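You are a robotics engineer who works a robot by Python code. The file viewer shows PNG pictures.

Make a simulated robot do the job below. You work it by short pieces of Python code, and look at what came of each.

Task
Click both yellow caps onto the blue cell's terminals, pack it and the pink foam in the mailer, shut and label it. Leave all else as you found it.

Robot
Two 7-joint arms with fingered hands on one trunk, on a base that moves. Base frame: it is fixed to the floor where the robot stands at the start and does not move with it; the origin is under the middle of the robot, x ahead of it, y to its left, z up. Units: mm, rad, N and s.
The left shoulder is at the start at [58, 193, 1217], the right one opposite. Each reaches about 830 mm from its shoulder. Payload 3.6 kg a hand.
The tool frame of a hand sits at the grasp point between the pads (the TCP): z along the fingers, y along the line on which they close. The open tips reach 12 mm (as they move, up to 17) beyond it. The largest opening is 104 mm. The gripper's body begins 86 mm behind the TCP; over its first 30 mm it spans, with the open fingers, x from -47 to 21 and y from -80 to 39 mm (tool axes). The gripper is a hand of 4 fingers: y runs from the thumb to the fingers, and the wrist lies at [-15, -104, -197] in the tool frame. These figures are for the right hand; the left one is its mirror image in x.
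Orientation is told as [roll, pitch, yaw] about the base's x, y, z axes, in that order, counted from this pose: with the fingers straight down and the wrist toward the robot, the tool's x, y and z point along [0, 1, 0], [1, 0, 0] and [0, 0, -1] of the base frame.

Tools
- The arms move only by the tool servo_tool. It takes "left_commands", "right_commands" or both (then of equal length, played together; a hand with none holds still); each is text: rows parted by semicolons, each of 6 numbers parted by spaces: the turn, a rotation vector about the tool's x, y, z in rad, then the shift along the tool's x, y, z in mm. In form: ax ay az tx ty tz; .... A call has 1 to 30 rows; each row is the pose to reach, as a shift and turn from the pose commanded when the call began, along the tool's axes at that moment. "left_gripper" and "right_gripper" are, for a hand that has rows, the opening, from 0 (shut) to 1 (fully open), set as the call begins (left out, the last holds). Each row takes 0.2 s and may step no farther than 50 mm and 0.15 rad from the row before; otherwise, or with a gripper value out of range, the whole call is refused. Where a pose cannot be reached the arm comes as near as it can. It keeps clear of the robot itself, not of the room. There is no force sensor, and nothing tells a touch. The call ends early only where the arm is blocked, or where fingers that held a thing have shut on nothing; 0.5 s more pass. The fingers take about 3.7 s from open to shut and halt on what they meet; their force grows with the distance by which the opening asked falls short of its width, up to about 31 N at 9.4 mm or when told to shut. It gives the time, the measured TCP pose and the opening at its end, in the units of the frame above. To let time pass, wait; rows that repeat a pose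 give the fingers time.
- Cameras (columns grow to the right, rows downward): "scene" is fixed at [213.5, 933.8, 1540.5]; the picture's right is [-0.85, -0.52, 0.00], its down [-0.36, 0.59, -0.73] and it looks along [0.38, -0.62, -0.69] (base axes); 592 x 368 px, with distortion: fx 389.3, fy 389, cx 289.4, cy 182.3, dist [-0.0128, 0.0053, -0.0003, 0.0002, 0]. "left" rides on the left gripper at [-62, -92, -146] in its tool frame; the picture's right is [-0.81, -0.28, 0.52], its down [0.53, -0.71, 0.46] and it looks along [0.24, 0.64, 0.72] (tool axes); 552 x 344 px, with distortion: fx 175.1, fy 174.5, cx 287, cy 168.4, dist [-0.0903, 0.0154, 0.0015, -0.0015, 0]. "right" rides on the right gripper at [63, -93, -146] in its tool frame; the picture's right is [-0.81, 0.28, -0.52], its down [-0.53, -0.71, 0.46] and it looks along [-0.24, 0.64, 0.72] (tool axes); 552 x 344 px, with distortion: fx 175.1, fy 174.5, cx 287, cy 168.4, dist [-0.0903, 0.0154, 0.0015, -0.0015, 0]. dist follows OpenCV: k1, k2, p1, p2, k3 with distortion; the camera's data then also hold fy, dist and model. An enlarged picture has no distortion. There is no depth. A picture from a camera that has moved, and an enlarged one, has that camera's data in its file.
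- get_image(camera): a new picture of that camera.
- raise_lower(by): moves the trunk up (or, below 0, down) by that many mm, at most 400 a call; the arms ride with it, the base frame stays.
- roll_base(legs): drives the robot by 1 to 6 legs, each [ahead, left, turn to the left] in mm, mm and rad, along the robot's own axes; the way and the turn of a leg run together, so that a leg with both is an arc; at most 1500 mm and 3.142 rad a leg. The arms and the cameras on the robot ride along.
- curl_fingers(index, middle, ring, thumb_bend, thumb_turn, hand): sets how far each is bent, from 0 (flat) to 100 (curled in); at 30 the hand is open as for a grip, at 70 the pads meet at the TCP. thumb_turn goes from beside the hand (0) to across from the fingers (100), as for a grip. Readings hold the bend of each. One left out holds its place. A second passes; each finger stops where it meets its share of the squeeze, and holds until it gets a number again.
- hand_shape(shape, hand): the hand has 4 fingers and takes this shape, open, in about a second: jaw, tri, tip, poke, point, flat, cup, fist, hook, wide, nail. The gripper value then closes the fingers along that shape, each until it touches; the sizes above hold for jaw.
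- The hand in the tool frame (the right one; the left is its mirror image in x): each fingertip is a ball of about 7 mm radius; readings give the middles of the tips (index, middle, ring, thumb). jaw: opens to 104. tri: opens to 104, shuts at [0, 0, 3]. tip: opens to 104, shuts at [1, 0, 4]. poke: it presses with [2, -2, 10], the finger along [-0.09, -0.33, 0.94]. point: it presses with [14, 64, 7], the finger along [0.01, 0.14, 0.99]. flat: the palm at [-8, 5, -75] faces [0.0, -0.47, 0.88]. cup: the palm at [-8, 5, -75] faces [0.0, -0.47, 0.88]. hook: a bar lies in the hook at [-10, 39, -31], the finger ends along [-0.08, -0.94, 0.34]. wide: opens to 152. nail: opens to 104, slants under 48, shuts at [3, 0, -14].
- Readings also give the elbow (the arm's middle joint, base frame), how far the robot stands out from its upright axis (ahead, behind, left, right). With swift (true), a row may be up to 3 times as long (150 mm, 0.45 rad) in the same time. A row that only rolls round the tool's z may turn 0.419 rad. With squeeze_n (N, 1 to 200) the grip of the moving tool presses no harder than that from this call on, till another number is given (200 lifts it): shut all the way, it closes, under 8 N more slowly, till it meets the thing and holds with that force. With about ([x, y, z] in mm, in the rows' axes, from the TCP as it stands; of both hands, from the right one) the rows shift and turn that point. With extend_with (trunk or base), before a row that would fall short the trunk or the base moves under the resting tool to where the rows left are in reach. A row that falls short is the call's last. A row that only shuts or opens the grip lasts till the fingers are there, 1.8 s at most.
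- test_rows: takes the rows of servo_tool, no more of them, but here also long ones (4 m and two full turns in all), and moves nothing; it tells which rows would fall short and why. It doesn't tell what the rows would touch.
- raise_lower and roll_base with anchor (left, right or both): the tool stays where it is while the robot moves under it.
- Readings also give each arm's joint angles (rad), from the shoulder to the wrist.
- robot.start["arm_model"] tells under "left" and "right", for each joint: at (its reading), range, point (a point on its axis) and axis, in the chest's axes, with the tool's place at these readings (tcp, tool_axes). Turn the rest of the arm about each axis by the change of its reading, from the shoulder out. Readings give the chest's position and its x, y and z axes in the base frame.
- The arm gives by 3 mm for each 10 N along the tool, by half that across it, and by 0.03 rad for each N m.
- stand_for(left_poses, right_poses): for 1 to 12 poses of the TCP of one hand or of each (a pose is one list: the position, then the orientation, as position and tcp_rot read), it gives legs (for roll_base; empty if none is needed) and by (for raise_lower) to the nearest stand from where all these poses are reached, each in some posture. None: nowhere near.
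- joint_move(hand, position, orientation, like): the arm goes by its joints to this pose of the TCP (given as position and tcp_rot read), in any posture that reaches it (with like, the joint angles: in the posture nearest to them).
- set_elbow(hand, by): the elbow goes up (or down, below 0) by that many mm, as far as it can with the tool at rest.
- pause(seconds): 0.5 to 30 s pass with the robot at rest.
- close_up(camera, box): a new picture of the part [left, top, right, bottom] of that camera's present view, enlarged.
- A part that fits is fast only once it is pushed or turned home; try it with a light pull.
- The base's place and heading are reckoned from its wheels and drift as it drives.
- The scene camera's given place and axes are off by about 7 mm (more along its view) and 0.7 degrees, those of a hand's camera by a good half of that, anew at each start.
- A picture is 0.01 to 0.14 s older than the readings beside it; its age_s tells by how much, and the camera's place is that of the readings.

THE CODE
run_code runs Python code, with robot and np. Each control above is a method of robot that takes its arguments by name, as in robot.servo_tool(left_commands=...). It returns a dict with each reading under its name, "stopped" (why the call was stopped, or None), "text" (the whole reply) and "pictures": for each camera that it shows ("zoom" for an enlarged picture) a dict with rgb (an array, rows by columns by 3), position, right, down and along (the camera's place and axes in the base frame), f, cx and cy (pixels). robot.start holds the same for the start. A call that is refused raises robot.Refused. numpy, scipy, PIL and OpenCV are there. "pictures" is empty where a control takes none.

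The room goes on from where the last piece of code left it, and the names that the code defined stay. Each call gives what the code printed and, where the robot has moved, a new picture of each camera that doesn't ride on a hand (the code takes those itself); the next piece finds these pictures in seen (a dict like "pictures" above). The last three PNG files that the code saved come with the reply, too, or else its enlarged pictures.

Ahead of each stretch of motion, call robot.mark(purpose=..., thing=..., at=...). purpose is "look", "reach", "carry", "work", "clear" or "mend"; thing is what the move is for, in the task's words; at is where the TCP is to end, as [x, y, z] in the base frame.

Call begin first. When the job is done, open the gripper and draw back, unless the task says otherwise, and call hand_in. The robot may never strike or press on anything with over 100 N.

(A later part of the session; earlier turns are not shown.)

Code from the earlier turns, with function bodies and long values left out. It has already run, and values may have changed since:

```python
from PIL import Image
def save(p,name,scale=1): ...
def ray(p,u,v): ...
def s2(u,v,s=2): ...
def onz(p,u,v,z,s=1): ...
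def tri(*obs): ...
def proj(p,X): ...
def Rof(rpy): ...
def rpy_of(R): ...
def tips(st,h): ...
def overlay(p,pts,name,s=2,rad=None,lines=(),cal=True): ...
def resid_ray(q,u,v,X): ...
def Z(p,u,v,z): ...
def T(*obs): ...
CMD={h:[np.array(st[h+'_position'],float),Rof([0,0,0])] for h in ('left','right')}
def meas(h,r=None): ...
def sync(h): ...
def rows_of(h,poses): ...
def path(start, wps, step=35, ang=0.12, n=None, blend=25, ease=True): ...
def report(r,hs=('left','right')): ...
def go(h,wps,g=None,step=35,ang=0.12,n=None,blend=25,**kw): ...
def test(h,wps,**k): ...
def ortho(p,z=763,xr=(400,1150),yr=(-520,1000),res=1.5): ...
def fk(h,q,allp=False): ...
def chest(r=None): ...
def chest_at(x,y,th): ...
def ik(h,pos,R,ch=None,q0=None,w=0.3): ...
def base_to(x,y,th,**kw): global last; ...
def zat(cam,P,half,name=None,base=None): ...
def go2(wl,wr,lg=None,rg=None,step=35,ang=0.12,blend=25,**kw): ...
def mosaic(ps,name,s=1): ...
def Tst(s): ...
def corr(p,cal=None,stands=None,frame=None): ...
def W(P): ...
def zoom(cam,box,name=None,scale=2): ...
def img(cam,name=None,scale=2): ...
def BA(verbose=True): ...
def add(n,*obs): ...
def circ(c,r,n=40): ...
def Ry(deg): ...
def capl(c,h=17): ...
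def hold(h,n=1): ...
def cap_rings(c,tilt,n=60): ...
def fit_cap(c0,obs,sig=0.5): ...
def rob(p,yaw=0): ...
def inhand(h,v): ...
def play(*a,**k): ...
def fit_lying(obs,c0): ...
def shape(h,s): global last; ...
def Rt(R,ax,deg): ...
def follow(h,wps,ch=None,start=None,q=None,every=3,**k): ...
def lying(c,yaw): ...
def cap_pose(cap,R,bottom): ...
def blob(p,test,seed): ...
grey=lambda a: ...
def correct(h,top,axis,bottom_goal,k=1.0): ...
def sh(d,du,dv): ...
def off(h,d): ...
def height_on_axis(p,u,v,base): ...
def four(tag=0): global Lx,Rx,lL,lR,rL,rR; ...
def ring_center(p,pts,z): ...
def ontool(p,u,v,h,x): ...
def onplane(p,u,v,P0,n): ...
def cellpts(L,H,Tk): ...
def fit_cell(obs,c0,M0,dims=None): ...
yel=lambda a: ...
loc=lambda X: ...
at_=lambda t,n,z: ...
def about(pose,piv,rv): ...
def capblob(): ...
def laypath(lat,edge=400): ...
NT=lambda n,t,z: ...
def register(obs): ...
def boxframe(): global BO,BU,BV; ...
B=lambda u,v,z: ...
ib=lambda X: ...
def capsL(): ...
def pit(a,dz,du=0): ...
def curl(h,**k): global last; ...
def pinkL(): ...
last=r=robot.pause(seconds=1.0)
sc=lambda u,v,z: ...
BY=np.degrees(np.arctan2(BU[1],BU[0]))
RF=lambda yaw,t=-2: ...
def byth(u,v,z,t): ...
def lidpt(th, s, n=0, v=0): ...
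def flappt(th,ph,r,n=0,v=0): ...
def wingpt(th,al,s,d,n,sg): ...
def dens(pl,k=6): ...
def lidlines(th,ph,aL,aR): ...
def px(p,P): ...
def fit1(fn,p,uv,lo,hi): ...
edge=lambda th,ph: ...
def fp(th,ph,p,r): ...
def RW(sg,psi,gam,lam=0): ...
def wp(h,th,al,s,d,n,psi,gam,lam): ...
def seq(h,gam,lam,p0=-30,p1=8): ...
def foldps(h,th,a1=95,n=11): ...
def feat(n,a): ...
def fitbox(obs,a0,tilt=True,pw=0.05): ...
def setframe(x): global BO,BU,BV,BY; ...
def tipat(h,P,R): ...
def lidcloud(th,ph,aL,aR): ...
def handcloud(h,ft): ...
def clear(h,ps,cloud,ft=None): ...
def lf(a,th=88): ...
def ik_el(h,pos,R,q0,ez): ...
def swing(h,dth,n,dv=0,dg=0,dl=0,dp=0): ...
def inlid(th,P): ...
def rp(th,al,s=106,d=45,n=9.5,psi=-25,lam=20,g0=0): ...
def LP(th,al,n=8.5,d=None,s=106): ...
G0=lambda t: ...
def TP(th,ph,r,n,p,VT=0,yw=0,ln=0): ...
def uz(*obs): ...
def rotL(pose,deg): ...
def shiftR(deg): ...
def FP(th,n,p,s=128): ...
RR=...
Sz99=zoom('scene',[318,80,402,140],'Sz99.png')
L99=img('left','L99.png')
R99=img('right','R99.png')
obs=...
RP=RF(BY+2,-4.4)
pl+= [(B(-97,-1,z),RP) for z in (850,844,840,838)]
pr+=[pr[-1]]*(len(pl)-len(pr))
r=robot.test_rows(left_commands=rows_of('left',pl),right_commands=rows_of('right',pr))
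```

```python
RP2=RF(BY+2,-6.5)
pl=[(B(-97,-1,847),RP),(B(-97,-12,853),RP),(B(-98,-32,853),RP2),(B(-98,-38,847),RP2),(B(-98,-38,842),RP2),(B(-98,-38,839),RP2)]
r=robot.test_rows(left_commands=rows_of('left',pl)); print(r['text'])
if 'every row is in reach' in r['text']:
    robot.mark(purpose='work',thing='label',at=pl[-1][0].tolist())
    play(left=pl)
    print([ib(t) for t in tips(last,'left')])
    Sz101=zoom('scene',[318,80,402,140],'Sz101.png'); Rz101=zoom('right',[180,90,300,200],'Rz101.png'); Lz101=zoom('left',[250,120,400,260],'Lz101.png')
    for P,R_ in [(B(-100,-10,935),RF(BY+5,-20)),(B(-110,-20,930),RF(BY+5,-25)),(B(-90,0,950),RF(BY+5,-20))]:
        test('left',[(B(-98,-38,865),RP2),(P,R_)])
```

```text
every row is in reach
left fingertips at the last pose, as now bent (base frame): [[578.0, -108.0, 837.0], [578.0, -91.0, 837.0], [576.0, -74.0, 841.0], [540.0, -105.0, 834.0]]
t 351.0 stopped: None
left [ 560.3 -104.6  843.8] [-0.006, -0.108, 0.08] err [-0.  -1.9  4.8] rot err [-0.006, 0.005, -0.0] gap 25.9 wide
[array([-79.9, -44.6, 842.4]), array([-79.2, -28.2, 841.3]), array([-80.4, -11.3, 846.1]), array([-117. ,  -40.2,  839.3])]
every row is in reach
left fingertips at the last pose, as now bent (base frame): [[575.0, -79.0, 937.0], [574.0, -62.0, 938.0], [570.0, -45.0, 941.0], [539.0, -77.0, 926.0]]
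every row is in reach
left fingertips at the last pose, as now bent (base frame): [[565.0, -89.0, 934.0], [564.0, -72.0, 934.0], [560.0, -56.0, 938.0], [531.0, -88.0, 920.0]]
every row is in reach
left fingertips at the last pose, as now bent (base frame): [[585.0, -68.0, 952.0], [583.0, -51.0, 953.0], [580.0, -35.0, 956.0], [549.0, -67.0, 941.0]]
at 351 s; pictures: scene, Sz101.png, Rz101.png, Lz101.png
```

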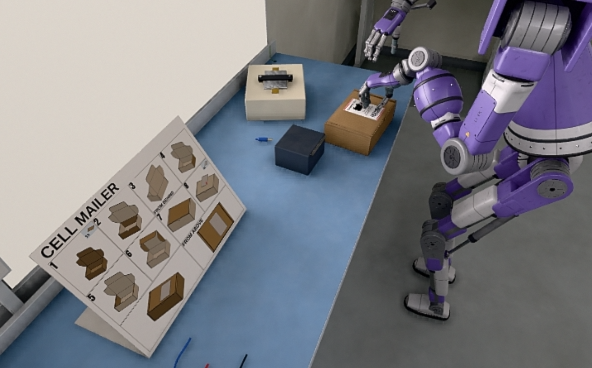

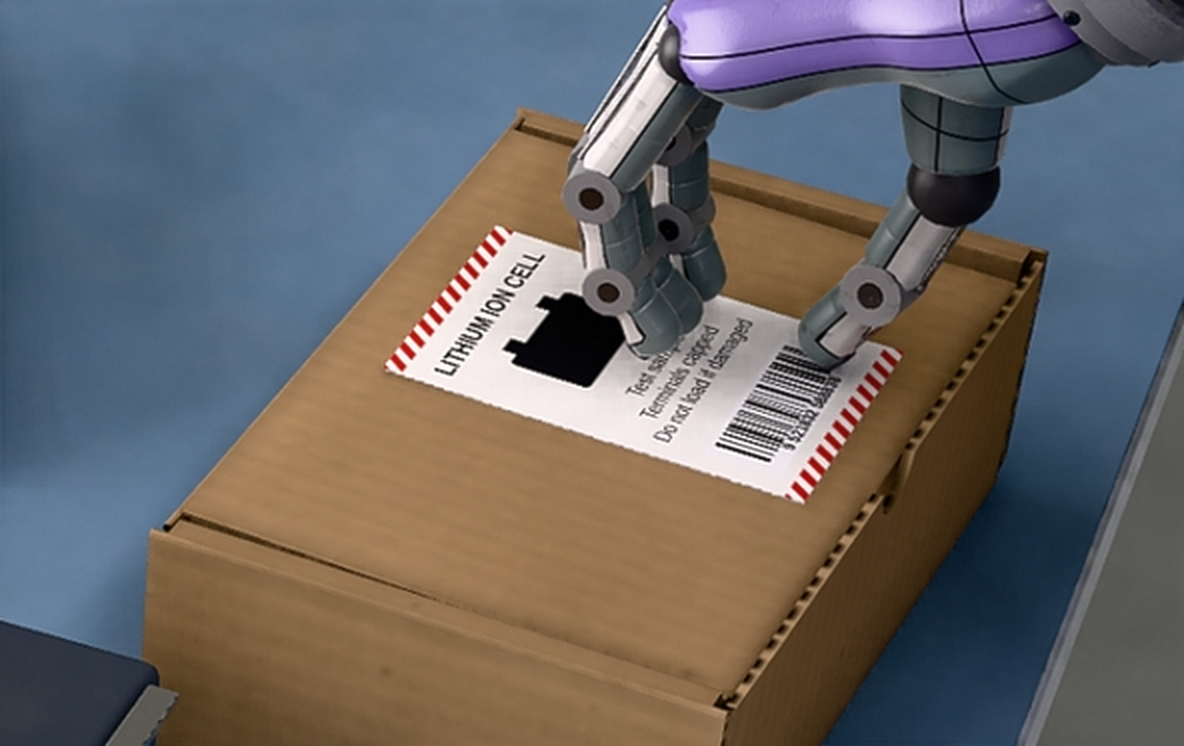

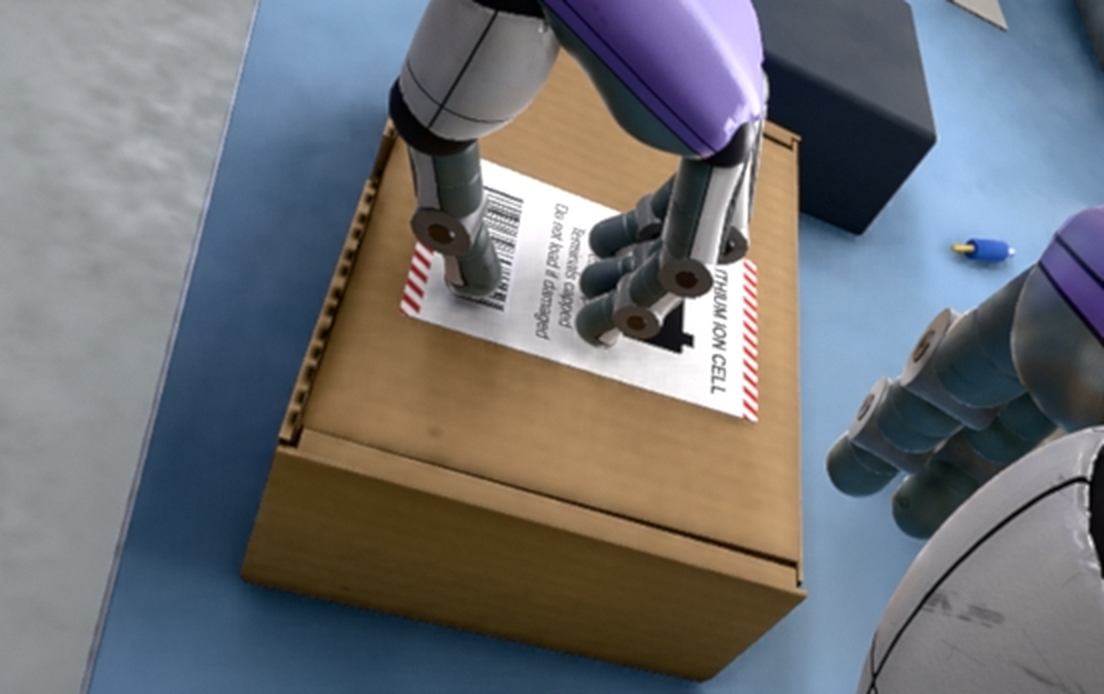

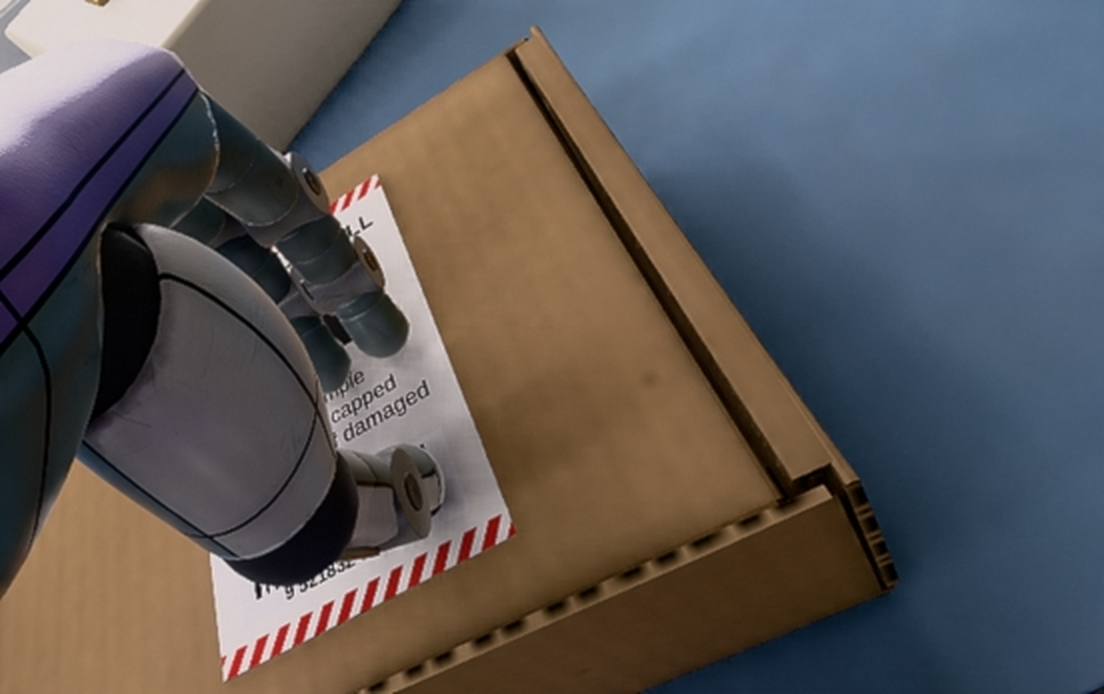

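```python
wp=[(B(-98,-38,875),RP2),(B(-100,-10,955),RF(BY+5,-25))]
r=test('left',wp)
if 'every row is in reach' in r['text']:
    robot.mark(purpose='clear',thing='mailer',at=wp[-1][0].tolist())
    go('left',wp,g=0.62,blend=15)
    Sz102=zoom('scene',[312,78,412,160],'Sz102.png'); Rz102=zoom('right',[180,80,300,200],'Rz102.png'); L102=img('left','L102.png')
```

```text
every row is in reach
left fingertips at the last pose, as now bent (base frame): [[575.0, -79.0, 959.0], [574.0, -62.0, 959.0], [570.0, -45.0, 963.0], [540.0, -77.0, 945.0]]
t 352.6 stopped: None
left [555.  -74.1 955. ] [-0.004, -0.432, 0.132] err [-2.   0.7  0. ] rot err [-0.004, 0.004, -0.002] gap 93.7 wide
at 353 s; pictures: scene, Sz102.png, Rz102.png, L102.png
```

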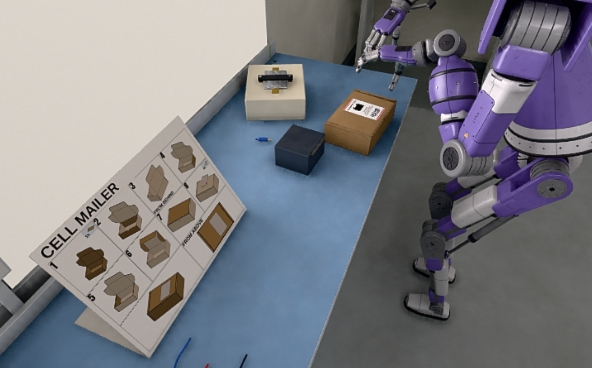

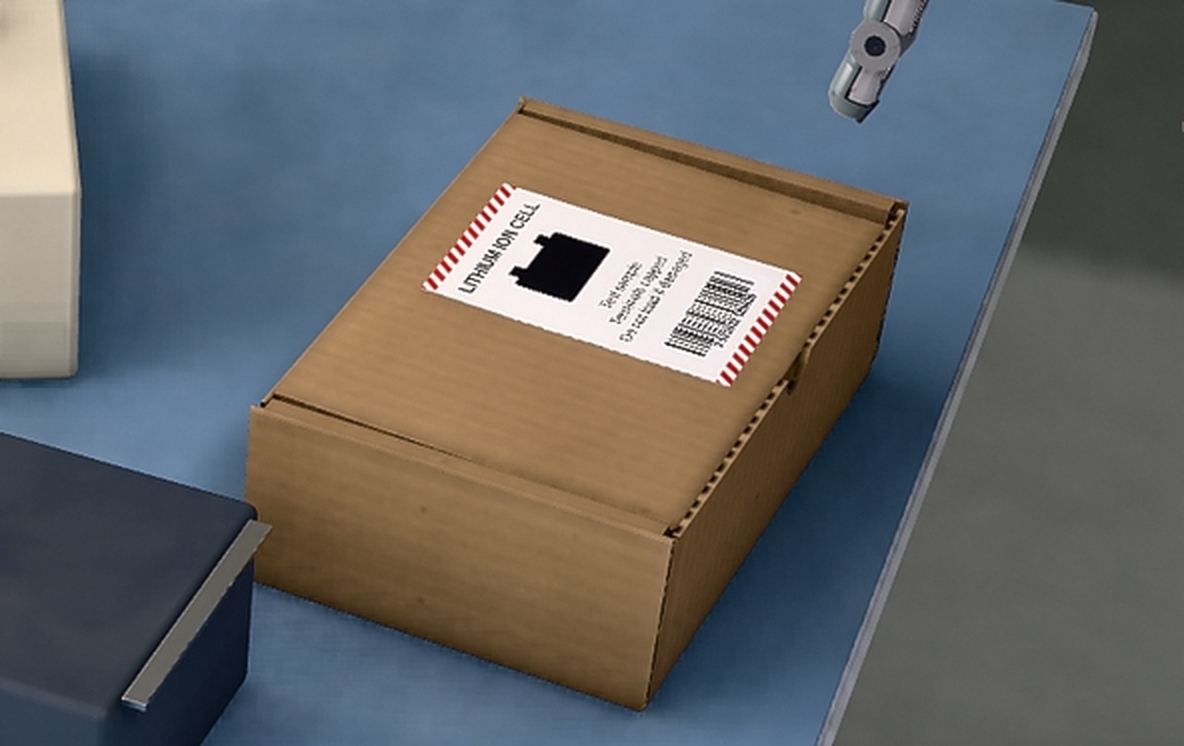

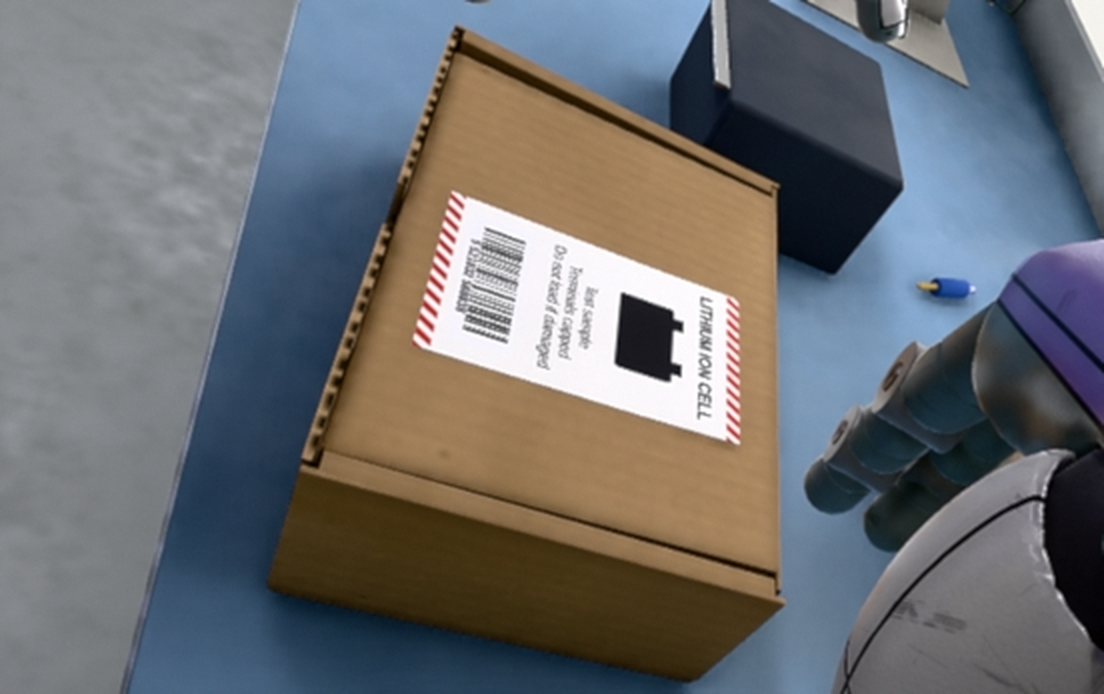

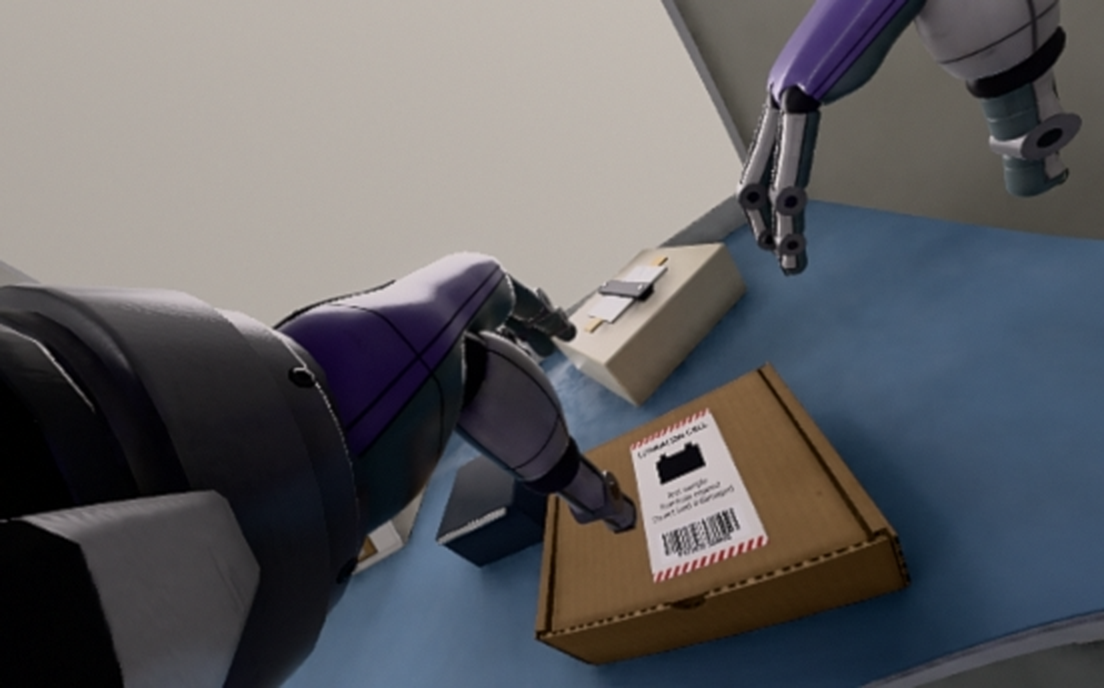

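```python
C=[]
for n,o in dict(FL=((Sz102,731,387),(Rz102,452,191)),FR=((Sz102,803,275),(Rz102,412,345)),BR=((Sz102,504,182),(Rz102,740,446)),BL=((Sz102,421,289),(Rz102,739,298))).items():
    X,e=T(*o); C.append(ib(X)); print(n,ib(X),e)
C=np.array(C); d=(C[2]+C[3]-C[0]-C[1]); print('centre',C.mean(0),'yaw',np.degrees(np.arctan2(d[1],d[0])))
s0=robot.start['pictures']['scene']['rgb']; s1=img('scene')['rgb']
im=Image.fromarray(np.vstack([s0,s1])); im.resize((im.width*2,im.height*2),Image.LANCZOS).save('cmp.png')
zoom('scene',[20,110,260,365],'sheet_final.png')
print([ib(t) for t in tips(last,'left')],[ib(t) for t in tips(last,'right')])
```

```text
FL [-135.1   21.5  831.3] [0.1, 0.1]
FR [-133.2  -55.   831.4] [0.5, 0.5]
BR [-19.2 -53.3 835.9] [0.4, 0.4]
BL [-21.1  24.5 835.9] [0.1, 0.1]
centre [-77.2 -15.6 833.6] yaw 1.1524510897798645
[array([-50.9,  -9.8, 973.9]), array([-52.6,   6. , 973.8]), array([-55. ,  22.4, 977.4]), array([-148.8,  -12.8,  929. ])] [array([ -48. , -148.4,  934.1]), array([ -32.3, -152.7,  932.9]), array([ -16.4, -157.9,  936.7]), array([ -76.6, -249. ,  926.7])]
at 353 s; pictures: cmp.png, sheet_final.png
```

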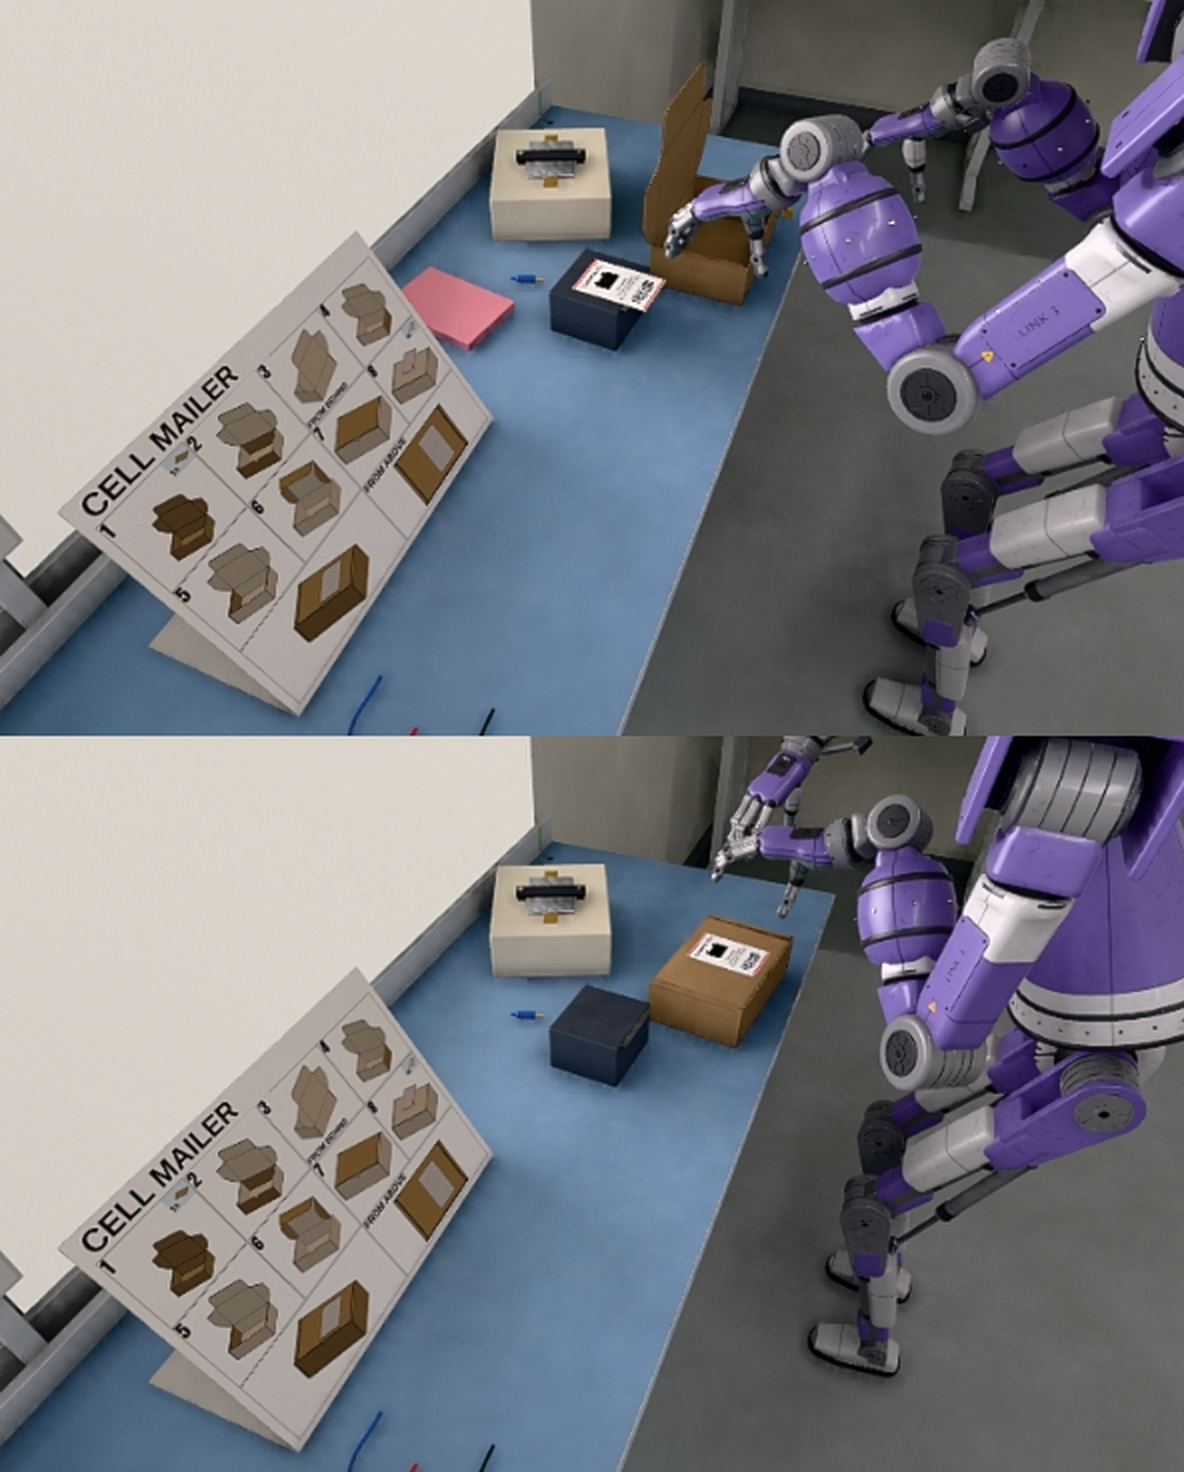

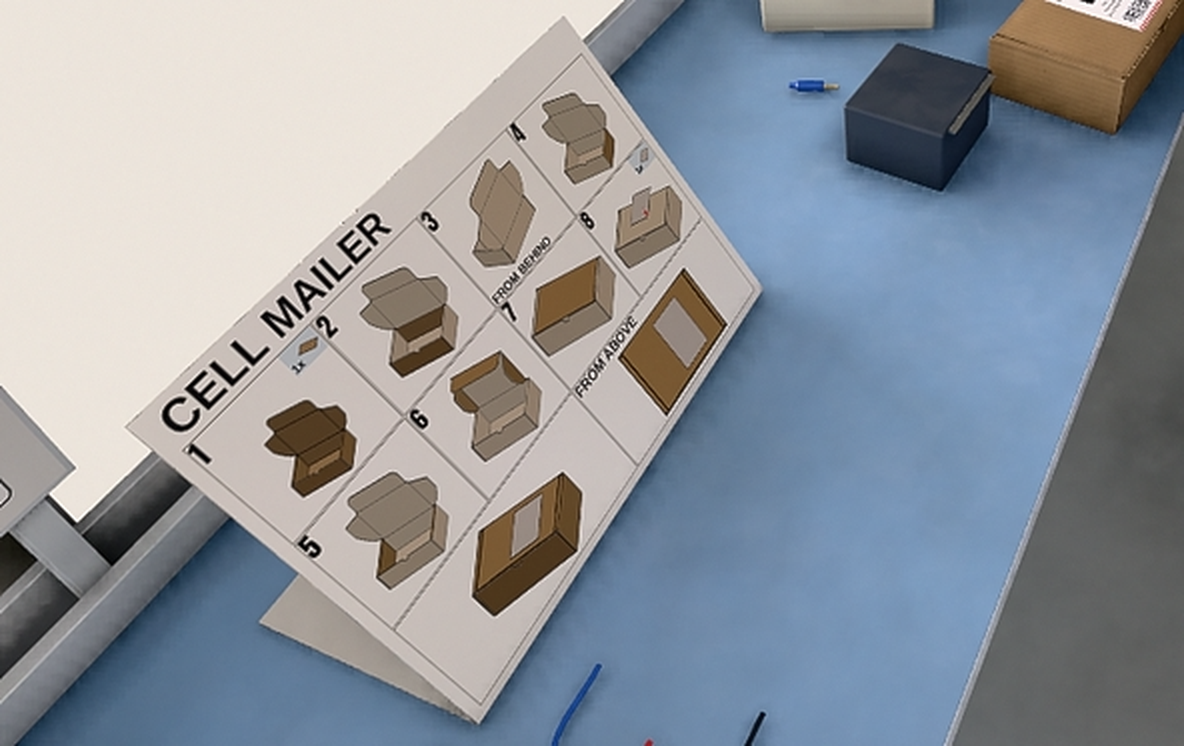

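Request:
hand_in()

```text
Handed in.
```

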